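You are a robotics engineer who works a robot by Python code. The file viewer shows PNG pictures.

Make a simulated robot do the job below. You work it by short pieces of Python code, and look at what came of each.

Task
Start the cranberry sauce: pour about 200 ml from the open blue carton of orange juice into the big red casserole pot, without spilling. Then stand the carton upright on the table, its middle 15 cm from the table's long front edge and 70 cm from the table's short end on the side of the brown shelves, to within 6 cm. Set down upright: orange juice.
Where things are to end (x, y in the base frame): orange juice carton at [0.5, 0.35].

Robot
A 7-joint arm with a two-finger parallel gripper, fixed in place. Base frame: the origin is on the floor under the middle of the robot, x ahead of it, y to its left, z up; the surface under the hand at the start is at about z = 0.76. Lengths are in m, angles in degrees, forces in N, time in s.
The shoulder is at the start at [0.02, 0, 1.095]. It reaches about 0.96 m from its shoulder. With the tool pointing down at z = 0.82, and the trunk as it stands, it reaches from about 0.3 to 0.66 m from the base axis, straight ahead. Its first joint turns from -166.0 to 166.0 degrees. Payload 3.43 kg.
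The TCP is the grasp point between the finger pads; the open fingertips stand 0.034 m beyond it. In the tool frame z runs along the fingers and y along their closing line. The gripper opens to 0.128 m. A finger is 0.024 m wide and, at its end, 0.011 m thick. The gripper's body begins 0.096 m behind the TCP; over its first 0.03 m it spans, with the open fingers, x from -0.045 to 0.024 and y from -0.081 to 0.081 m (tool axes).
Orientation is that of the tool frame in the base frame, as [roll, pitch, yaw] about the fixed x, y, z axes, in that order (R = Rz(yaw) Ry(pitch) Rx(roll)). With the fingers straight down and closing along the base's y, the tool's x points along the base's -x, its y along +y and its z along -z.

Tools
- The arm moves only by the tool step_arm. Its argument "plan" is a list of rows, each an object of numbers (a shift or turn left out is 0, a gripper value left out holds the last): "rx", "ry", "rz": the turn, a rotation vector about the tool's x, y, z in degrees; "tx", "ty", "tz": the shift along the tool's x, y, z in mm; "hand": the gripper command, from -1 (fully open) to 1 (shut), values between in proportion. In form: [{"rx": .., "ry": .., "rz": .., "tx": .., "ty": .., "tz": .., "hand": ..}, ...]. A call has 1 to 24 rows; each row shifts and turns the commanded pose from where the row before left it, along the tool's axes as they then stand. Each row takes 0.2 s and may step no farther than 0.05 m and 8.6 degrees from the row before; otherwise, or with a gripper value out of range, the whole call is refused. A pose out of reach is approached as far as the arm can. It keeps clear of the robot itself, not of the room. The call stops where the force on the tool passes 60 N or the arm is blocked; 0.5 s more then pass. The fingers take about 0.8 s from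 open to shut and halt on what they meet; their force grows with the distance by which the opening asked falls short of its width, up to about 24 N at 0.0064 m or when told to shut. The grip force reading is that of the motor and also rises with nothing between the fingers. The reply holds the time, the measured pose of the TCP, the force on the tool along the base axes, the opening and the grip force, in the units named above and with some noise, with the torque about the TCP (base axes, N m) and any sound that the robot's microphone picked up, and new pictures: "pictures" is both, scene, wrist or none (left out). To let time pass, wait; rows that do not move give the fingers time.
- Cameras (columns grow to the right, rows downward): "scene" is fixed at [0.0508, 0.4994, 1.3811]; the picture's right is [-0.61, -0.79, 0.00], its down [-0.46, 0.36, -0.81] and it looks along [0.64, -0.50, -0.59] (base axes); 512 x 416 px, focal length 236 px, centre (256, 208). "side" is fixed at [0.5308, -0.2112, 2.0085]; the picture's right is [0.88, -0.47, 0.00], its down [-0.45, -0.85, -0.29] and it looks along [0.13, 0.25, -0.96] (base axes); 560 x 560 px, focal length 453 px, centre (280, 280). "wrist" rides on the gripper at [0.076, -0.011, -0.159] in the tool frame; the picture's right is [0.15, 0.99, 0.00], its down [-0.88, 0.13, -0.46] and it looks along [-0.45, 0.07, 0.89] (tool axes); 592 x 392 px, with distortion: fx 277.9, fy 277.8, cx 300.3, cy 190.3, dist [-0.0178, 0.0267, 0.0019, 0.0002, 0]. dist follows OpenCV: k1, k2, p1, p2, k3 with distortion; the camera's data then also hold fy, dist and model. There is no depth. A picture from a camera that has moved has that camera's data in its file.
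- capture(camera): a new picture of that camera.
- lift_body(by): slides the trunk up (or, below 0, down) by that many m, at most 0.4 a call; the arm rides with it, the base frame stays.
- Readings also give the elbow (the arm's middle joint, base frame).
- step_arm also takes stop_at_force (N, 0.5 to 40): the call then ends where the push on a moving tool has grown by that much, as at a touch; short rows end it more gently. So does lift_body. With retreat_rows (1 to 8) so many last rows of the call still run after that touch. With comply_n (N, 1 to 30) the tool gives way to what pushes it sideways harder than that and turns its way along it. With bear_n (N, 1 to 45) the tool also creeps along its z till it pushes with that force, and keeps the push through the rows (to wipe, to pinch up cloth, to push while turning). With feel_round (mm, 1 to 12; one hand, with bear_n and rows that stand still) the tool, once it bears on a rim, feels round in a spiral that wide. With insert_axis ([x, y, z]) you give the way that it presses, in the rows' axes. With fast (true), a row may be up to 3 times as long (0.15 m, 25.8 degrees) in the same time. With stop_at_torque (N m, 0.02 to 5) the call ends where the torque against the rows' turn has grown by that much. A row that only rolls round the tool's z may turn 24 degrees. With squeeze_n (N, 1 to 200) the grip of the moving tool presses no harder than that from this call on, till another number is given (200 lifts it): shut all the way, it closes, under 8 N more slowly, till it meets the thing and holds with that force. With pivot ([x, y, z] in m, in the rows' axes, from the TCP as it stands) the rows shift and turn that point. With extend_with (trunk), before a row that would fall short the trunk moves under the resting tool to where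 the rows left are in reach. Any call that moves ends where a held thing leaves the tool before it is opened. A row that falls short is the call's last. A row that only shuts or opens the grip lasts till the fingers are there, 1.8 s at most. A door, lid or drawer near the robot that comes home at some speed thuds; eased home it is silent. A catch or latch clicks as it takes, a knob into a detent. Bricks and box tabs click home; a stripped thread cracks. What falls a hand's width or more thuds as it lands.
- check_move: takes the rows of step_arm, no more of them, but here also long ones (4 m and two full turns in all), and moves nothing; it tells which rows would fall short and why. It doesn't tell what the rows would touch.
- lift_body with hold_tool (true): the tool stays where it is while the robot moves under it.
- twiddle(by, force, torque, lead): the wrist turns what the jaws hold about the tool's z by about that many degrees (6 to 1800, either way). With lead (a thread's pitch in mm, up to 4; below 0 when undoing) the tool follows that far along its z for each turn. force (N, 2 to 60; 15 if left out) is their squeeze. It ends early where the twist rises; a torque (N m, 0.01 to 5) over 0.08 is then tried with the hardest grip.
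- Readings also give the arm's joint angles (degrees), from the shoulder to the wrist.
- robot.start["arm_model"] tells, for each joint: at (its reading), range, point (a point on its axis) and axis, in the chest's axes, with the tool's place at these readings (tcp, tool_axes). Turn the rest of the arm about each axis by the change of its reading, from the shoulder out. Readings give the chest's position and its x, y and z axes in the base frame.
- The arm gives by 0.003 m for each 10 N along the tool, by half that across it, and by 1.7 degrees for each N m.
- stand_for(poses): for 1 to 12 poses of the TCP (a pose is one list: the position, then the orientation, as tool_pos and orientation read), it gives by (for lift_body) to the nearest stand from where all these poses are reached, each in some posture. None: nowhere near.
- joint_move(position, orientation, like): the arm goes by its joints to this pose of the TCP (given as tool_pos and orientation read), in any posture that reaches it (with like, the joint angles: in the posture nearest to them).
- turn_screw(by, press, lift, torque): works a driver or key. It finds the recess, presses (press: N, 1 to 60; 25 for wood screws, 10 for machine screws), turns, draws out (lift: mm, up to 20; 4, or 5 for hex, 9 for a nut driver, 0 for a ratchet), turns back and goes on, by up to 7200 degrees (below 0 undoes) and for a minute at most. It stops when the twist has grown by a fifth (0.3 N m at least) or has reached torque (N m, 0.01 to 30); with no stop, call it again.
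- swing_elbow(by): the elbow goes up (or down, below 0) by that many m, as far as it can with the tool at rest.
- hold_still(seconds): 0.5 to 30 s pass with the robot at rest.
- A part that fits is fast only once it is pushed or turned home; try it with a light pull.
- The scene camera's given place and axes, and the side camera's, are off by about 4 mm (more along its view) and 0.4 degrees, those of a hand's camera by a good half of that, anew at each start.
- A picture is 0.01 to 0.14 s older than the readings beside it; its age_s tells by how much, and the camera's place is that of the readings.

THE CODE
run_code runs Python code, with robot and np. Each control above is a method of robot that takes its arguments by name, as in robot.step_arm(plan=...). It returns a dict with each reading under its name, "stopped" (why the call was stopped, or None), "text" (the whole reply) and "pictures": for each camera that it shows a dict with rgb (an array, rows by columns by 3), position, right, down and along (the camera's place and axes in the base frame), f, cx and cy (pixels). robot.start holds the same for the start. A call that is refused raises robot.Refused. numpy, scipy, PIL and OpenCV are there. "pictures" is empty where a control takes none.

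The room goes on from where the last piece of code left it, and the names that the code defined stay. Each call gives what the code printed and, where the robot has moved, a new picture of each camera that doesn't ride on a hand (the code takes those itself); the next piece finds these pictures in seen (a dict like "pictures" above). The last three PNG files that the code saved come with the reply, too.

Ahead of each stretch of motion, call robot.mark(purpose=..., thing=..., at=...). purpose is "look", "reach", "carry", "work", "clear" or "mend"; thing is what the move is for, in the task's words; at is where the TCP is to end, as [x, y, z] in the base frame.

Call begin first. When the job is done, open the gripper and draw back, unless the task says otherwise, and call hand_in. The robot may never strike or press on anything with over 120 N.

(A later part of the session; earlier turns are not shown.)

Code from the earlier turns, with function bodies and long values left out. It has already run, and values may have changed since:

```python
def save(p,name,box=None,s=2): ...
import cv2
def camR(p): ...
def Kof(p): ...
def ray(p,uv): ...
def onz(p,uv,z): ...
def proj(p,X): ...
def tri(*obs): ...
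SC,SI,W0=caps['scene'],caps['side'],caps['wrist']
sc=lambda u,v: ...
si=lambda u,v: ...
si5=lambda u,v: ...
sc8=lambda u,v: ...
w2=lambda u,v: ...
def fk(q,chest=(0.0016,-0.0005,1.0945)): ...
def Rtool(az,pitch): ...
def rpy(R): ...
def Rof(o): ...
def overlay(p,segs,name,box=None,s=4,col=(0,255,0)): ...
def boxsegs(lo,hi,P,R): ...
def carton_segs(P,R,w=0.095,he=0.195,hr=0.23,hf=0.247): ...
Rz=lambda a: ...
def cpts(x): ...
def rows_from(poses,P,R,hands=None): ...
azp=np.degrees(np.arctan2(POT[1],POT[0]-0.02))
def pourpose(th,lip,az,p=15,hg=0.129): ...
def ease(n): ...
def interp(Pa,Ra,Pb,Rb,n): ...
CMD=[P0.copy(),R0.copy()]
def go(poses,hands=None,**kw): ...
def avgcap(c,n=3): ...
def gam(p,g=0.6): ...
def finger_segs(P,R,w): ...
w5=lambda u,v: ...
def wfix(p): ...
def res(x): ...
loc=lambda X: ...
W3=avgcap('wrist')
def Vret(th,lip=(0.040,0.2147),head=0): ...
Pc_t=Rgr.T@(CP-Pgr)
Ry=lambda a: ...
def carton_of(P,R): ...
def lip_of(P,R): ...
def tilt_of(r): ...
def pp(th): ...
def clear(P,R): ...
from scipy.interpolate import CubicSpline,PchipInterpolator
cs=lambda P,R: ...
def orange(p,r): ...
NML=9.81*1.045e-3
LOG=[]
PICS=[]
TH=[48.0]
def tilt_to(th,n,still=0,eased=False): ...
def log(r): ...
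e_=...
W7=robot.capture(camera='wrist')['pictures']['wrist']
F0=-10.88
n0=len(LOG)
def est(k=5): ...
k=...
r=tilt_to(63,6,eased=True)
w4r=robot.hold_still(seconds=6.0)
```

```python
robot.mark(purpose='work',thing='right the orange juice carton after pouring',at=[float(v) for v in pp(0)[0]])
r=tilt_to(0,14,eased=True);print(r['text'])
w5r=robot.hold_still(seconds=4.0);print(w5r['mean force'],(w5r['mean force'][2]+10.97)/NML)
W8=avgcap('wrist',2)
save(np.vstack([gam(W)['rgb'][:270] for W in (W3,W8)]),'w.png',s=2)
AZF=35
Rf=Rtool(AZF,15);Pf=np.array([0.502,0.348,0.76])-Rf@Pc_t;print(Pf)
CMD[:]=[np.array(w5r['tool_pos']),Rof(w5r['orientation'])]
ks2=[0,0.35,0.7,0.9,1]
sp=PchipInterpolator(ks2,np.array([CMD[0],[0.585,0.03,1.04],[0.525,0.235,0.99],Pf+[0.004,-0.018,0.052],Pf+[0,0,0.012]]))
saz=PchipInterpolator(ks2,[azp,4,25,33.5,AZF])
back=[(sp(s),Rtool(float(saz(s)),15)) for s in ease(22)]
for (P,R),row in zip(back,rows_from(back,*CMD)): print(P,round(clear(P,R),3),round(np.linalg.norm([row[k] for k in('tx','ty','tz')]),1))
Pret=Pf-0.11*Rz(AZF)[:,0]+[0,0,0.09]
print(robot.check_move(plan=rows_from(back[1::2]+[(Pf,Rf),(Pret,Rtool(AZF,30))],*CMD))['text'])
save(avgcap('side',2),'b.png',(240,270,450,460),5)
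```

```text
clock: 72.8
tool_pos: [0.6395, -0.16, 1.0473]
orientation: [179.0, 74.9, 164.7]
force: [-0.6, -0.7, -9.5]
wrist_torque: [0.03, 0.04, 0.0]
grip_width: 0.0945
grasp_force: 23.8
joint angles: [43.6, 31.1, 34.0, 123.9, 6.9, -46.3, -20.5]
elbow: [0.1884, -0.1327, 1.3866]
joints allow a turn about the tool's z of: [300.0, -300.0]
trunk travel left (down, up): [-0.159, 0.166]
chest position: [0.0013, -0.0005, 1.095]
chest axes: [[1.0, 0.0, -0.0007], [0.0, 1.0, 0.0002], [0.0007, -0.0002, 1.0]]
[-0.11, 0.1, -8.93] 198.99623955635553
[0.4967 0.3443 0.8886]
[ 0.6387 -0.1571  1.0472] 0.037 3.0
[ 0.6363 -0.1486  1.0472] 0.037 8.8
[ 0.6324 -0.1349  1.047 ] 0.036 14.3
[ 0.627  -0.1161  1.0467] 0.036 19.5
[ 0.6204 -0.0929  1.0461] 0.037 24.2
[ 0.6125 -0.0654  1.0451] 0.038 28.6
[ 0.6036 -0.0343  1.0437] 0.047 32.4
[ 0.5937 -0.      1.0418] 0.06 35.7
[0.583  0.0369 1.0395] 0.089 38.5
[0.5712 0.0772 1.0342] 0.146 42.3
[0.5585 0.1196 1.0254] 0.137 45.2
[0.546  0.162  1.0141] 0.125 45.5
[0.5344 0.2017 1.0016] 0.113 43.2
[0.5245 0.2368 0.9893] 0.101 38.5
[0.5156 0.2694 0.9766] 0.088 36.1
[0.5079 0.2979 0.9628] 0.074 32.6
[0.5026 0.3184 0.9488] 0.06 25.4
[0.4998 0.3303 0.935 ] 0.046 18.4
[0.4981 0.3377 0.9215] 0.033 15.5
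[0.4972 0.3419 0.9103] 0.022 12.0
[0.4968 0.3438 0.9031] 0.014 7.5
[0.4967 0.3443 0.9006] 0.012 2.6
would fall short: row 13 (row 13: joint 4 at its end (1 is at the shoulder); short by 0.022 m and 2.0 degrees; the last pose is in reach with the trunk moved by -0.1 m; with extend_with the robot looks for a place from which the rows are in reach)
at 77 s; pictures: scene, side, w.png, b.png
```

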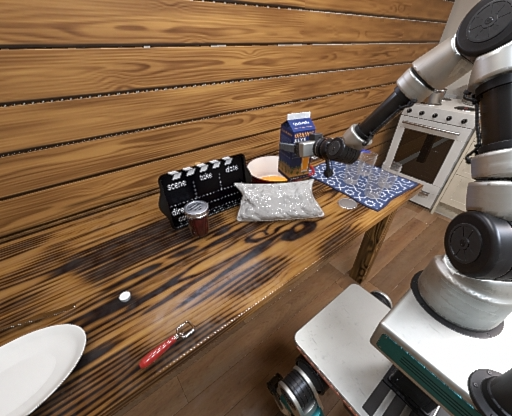

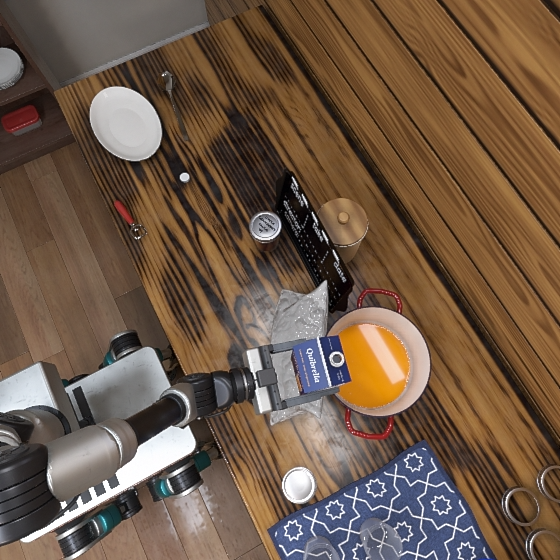

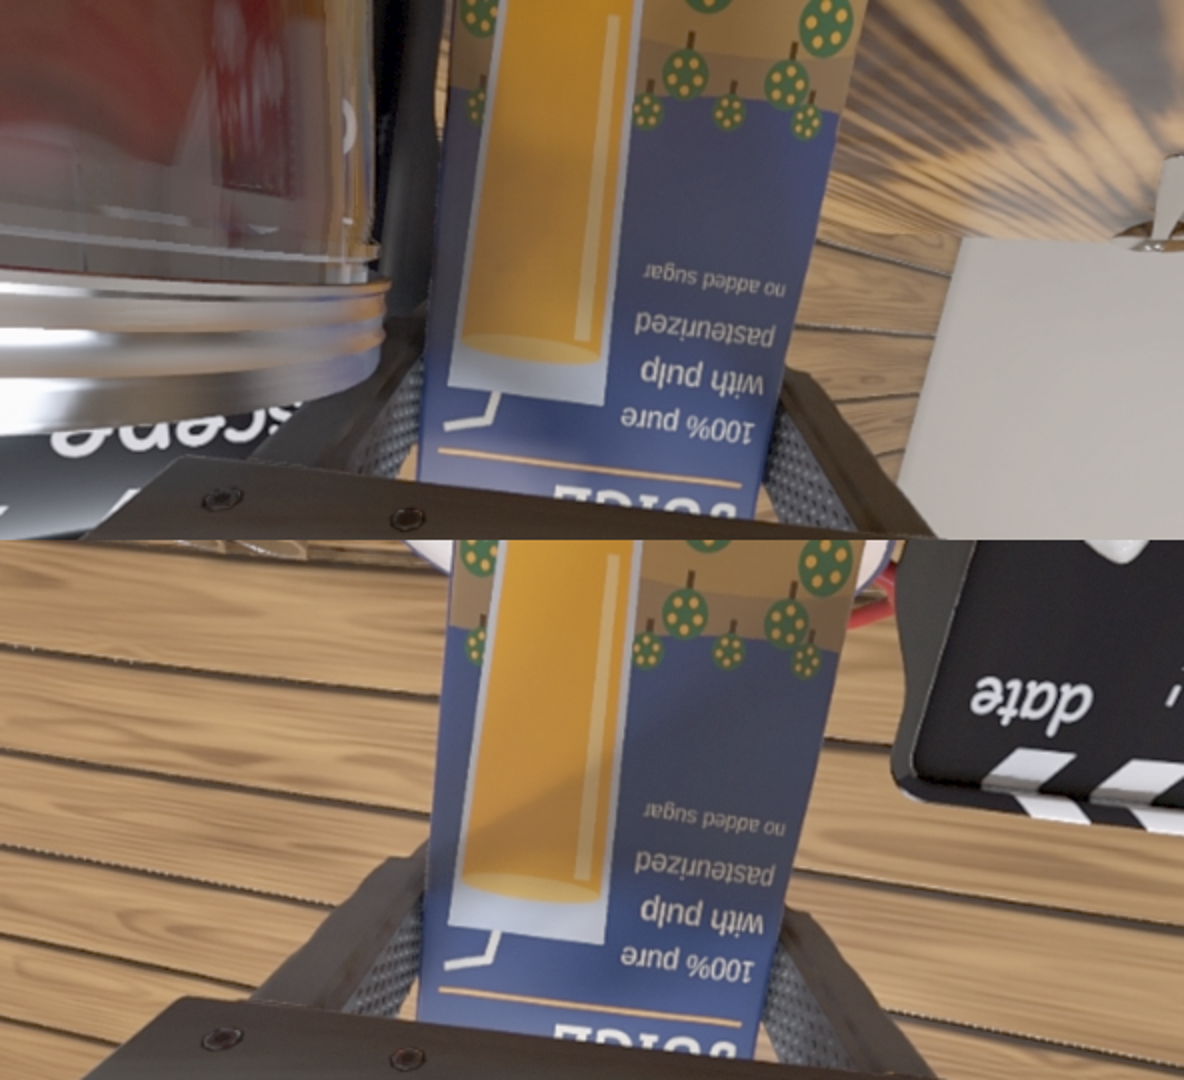

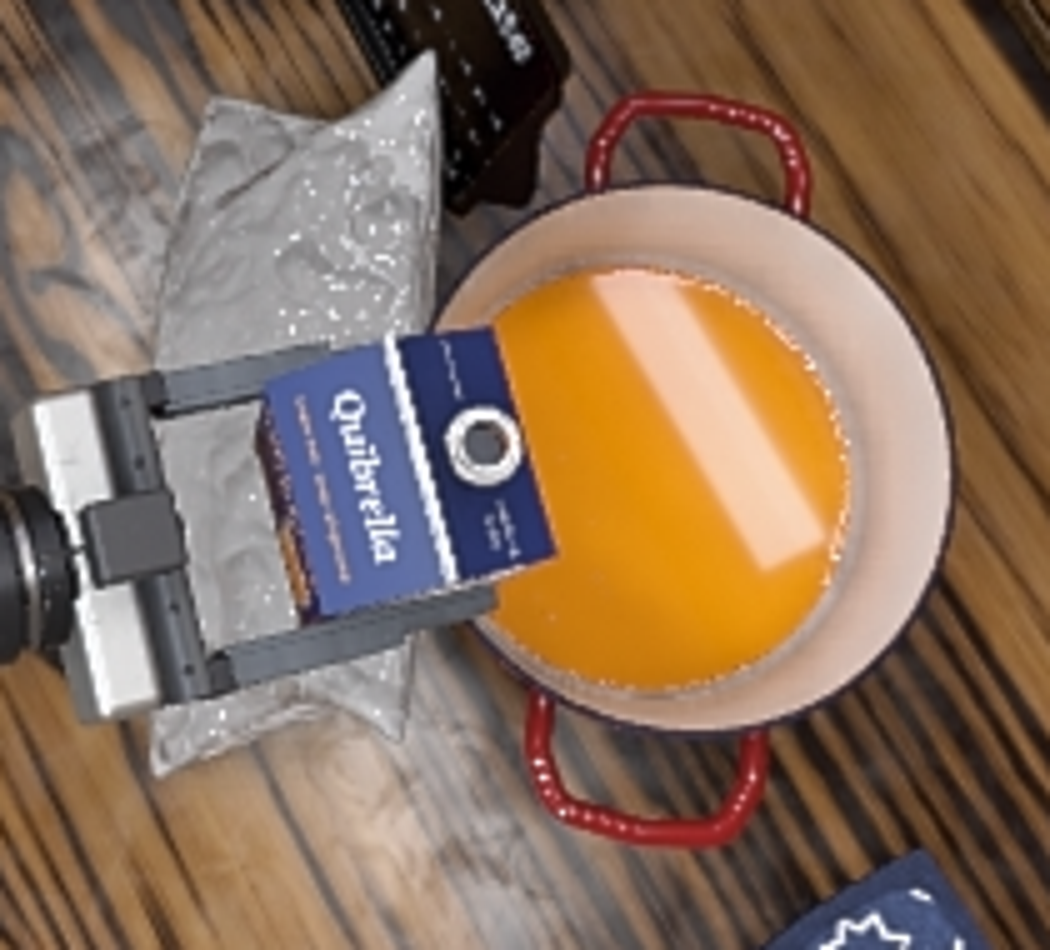

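```python
sp=PchipInterpolator(ks2,np.array([CMD[0],[0.61,0.03,1.04],[0.548,0.235,0.99],Pf+[0.009,-0.018,0.052],Pf+[0,0,0.012]]))
back=[(sp(s),Rtool(float(saz(s)),15)) for s in ease(22)]
Pret=Pf-0.075*Rz(AZF)[:,0]+[0,0,0.20];Rret=Rtool(AZF,50)
print(min(clear(*x) for x in back[:12]))
c=robot.check_move(plan=rows_from(back[1::2]+[(Pf,Rf)]+interp(Pf,Rf,Pret,Rret,8),*CMD))['text'];print(c)
assert 'every row' in c
robot.mark(purpose='carry',thing='orange juice carton',at=[float(v) for v in Pf])
r=go(back);print(r['text'],back[-1][0],rpy(Rf))
assert not r['stopped']
CMD[:]=[np.array(r['tool_pos']),Rof(r['orientation'])]
Pa=CMD[0].copy();Pb=np.array([Pa[0],Pa[1],Pf[2]-0.004])
r=go([(Pa+(Pb-Pa)*s,Rf) for s in np.arange(1,9)/8],stop_at_force=6);print(r['text'])
W9=robot.capture(camera='wrist')['pictures']['wrist'];save(gam(W9),'w.png',s=1.5)
```

```text
0.035966364524157135
every row is in reach
clock: 82.3
tool_pos: [0.4979, 0.3446, 0.8994]
orientation: [-178.9, 75.3, -143.6]
force: [0.9, 0.1, -8.4]
wrist_torque: [-0.05, 0.08, 0.04]
grip_width: 0.0945
grasp_force: 23.9
joint angles: [1.2, 59.0, 39.6, 129.0, -2.8, -71.5, -34.7]
elbow: [0.3452, 0.0142, 1.2591]
joints allow a turn about the tool's z of: [280.0, -280.0]
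trunk travel left (down, up): [-0.159, 0.166]
chest position: [0.0012, 0.0, 1.0956]
chest axes: [[1.0, 0.0, -0.0005], [0.0, 1.0, -0.0003], [0.0005, 0.0003, 1.0]] [0.4967 0.3443 0.9006] [ 180.   75. -145.]
STOPPED stopped in row 8: the force on the tool changed by as much as was asked; the commanded pose now lies on the row's line, as far along as the tool got
clock: 84.5
tool_pos: [0.4971, 0.344, 0.8893]
orientation: [180.0, 75.0, -145.3]
force: [-0.6, -0.5, -3.5]
wrist_torque: [0.04, -0.11, 0.08]
grip_width: 0.0945
grasp_force: 24.0
joint angles: [1.2, 60.9, 39.6, 128.4, -2.9, -72.5, -35.3]
elbow: [0.3466, 0.0145, 1.2451]
joints allow a turn about the tool's z of: [280.0, -280.0]
trunk travel left (down, up): [-0.159, 0.165]
chest position: [0.0003, -0.0001, 1.0948]
chest axes: [[1.0, 0.0, -0.0002], [0.0, 1.0, -0.0002], [0.0002, 0.0002, 1.0]]
stopped in row 8: the force on the tool changed by as much as was asked; the commanded pose now lies on the row's line, as far along as the tool got
at 84 s; pictures: scene, side, w.png
```

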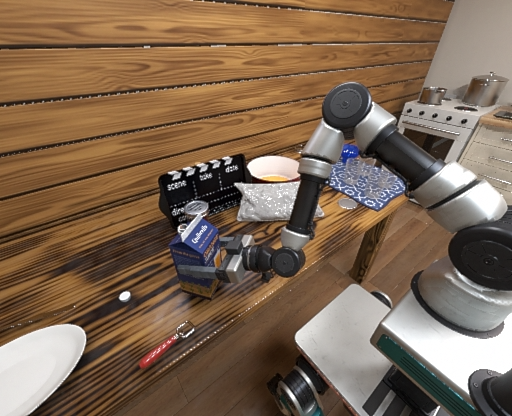

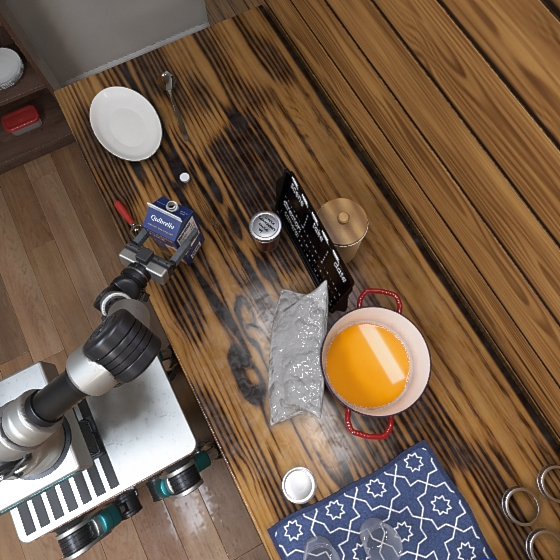

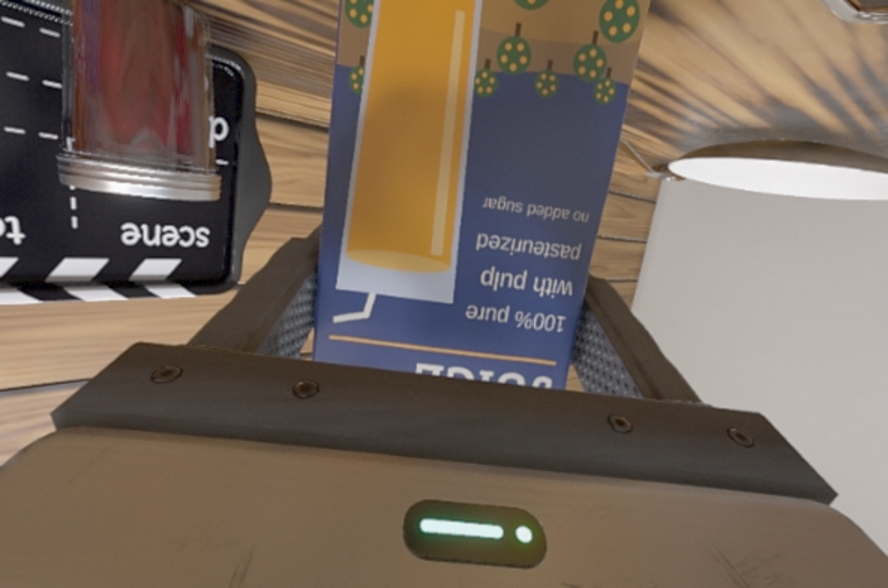

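```python
robot.mark(purpose='clear',thing='orange juice carton',at=[float(v) for v in Pret])
r=robot.step_arm(plan=[{'hand':-1}]);print(r['grip_width'],r['force'],r['tool_pos'],r['stopped'])
assert r['grip_width']>0.12
CMD[:]=[np.array(r['tool_pos']),Rof(r['orientation'])]
r=go(interp(CMD[0],CMD[1],Pret,Rret,13));print(r['text'])
SIe=avgcap('side');SCe=avgcap('scene')
tg=carton_segs(np.array([0.5,0.35,0.76]),Rz(35),he=0.193,hr=0.224,hf=0.243)
overlay(SIe,tg,'b.png',(90,130,460,470),3.2)
overlay(SCe,tg,'a.png',(100,120,380,380),4)
d=np.abs(cv2.GaussianBlur(SIe['rgb'],(3,3),0).astype(int)-cv2.GaussianBlur(SI['rgb'],(3,3),0)).max(2)
d2=np.abs(cv2.GaussianBlur(SCe['rgb'],(3,3),0).astype(int)-cv2.GaussianBlur(SC['rgb'],(3,3),0)).max(2)
save(np.clip(np.hstack([d,np.pad(d2,((0,144),(0,0)))])*4,0,255).astype(np.uint8),'d.png',s=1.4)
```

```text
0.1278 [0.6, 0.0, 0.4] [0.4982, 0.345, 0.8885] None
clock: 90.2
tool_pos: [0.435, 0.2997, 1.0886]
orientation: [179.8, 39.7, -144.9]
force: [0.8, -0.2, -0.1]
wrist_torque: [0.01, 0.02, 0.01]
grip_width: 0.1278
grasp_force: 0.1
joint angles: [-53.9, 1.6, -18.2, 123.8, 0.7, 14.9, 0.1]
elbow: [0.0548, 0.0291, 1.4552]
joints allow a turn about the tool's z of: [170.0, -170.0]
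trunk travel left (down, up): [-0.159, 0.166]
chest position: [-0.0016, 0.0004, 1.0957]
chest axes: [[1.0, 0.0, 0.0], [0.0, 1.0, 0.0], [0.0, 0.0, 1.0]]
at 90 s; pictures: scene, side, b.png, a.png, d.png
```

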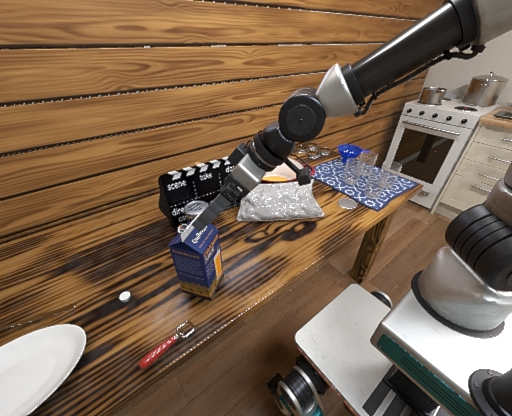

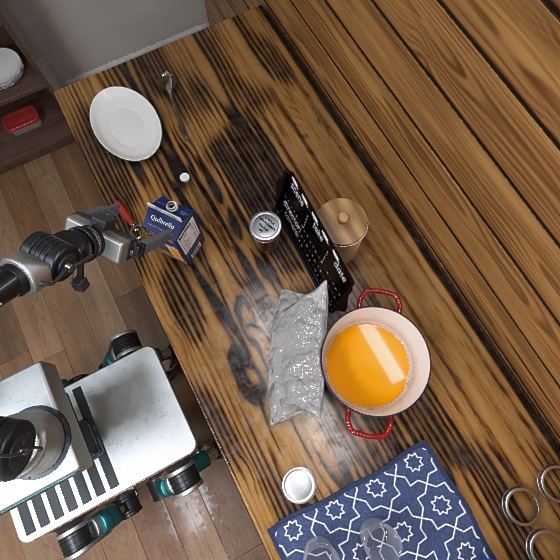

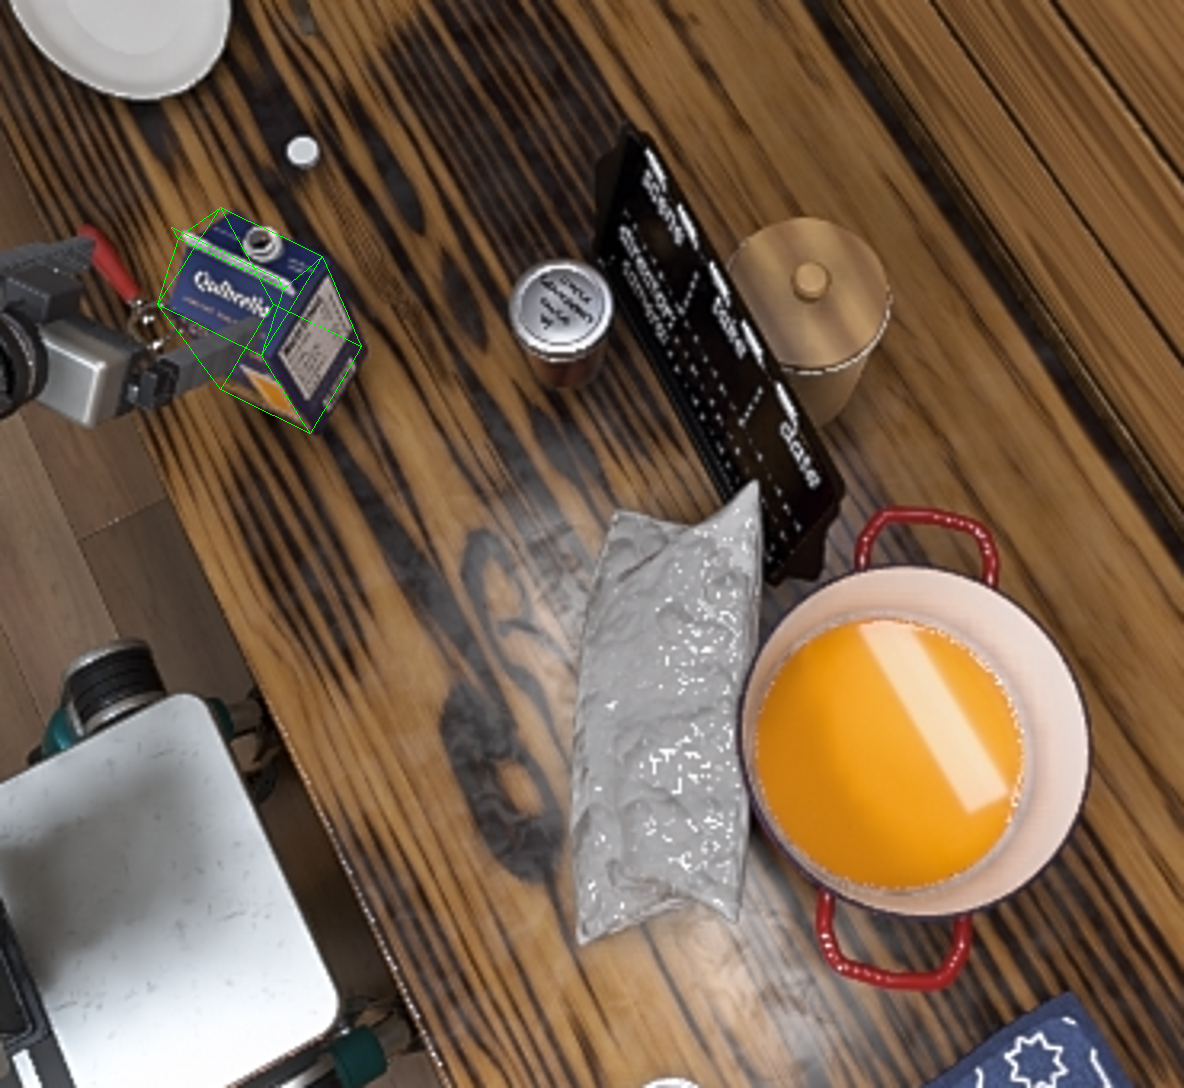

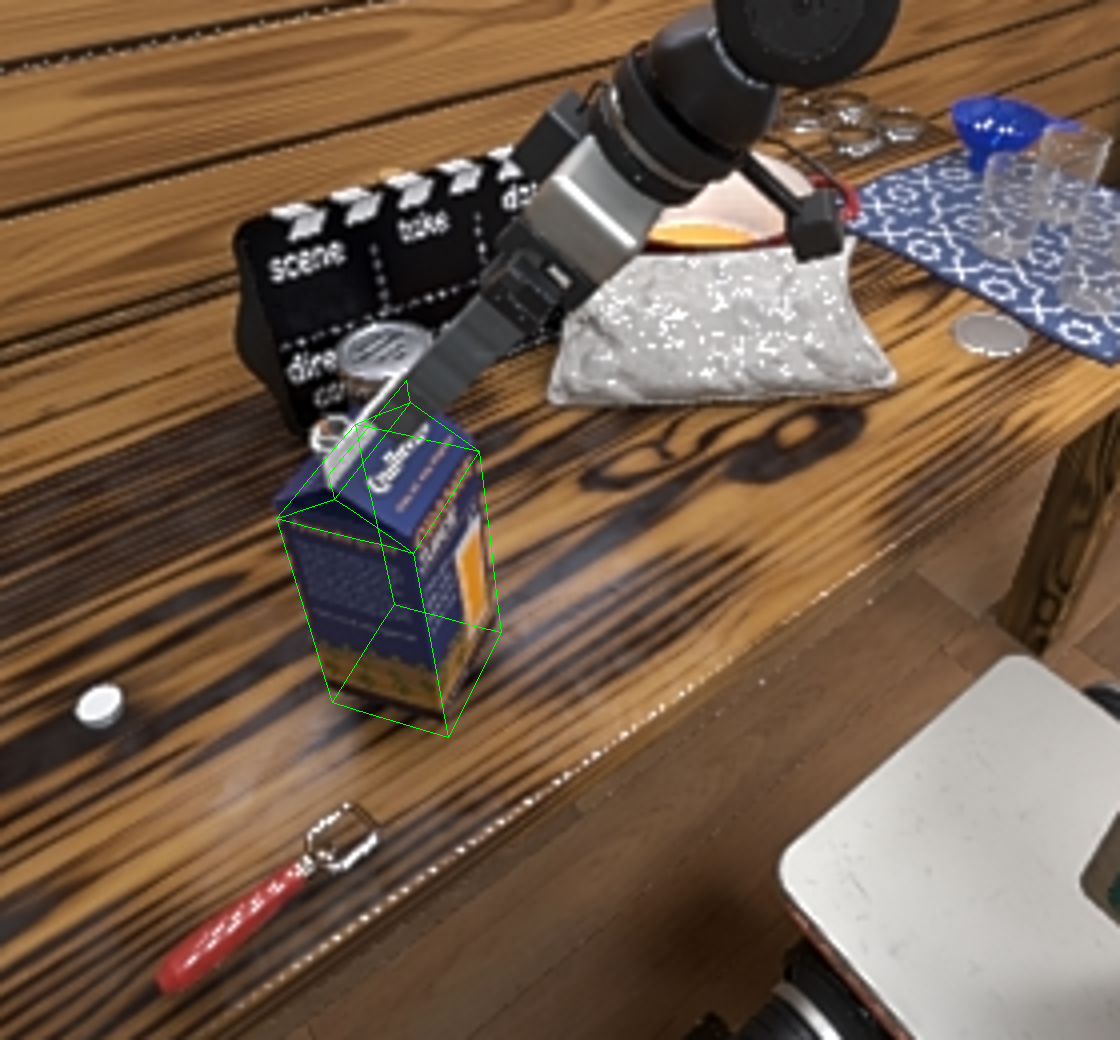

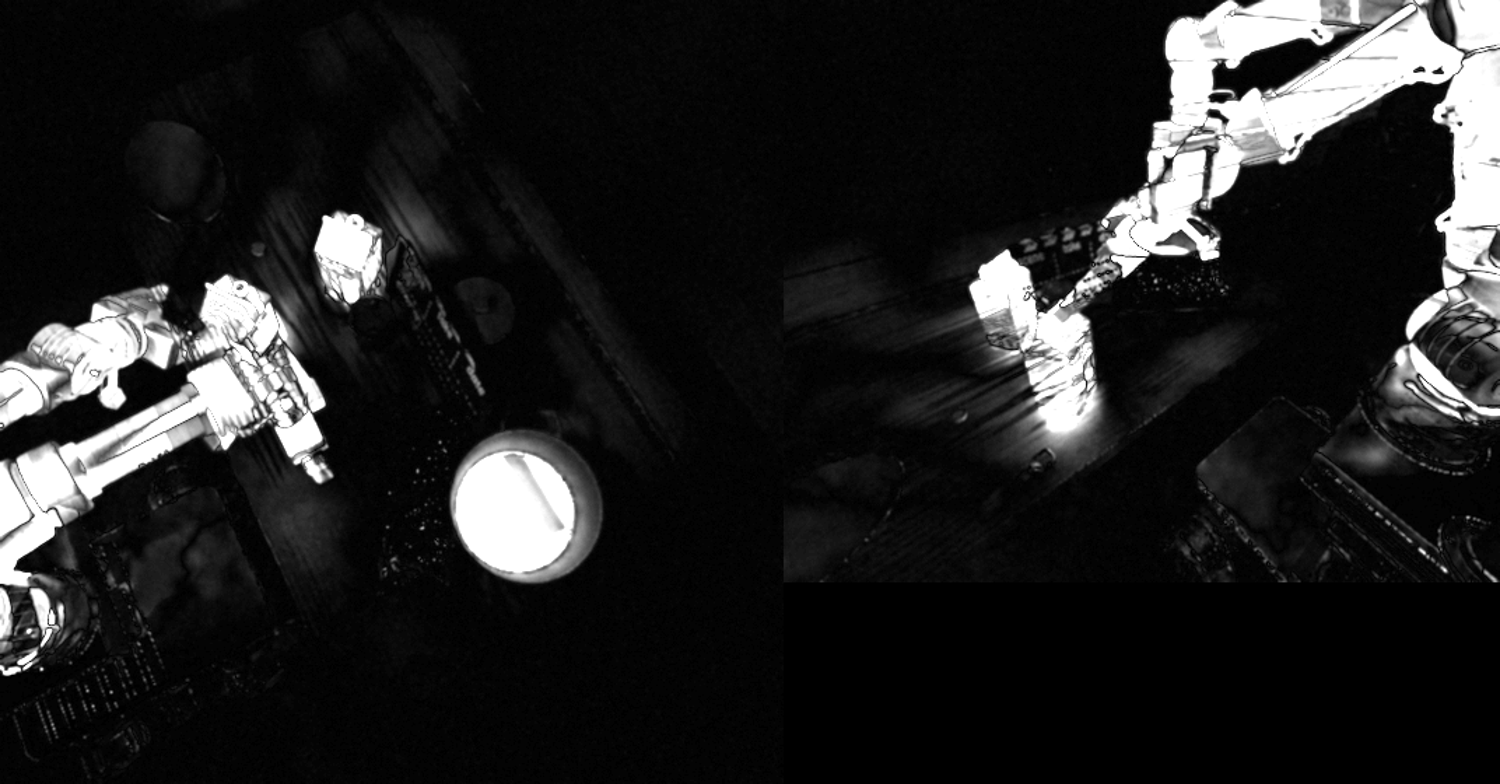

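Request:
hand_in()

```text
Handed in.
```

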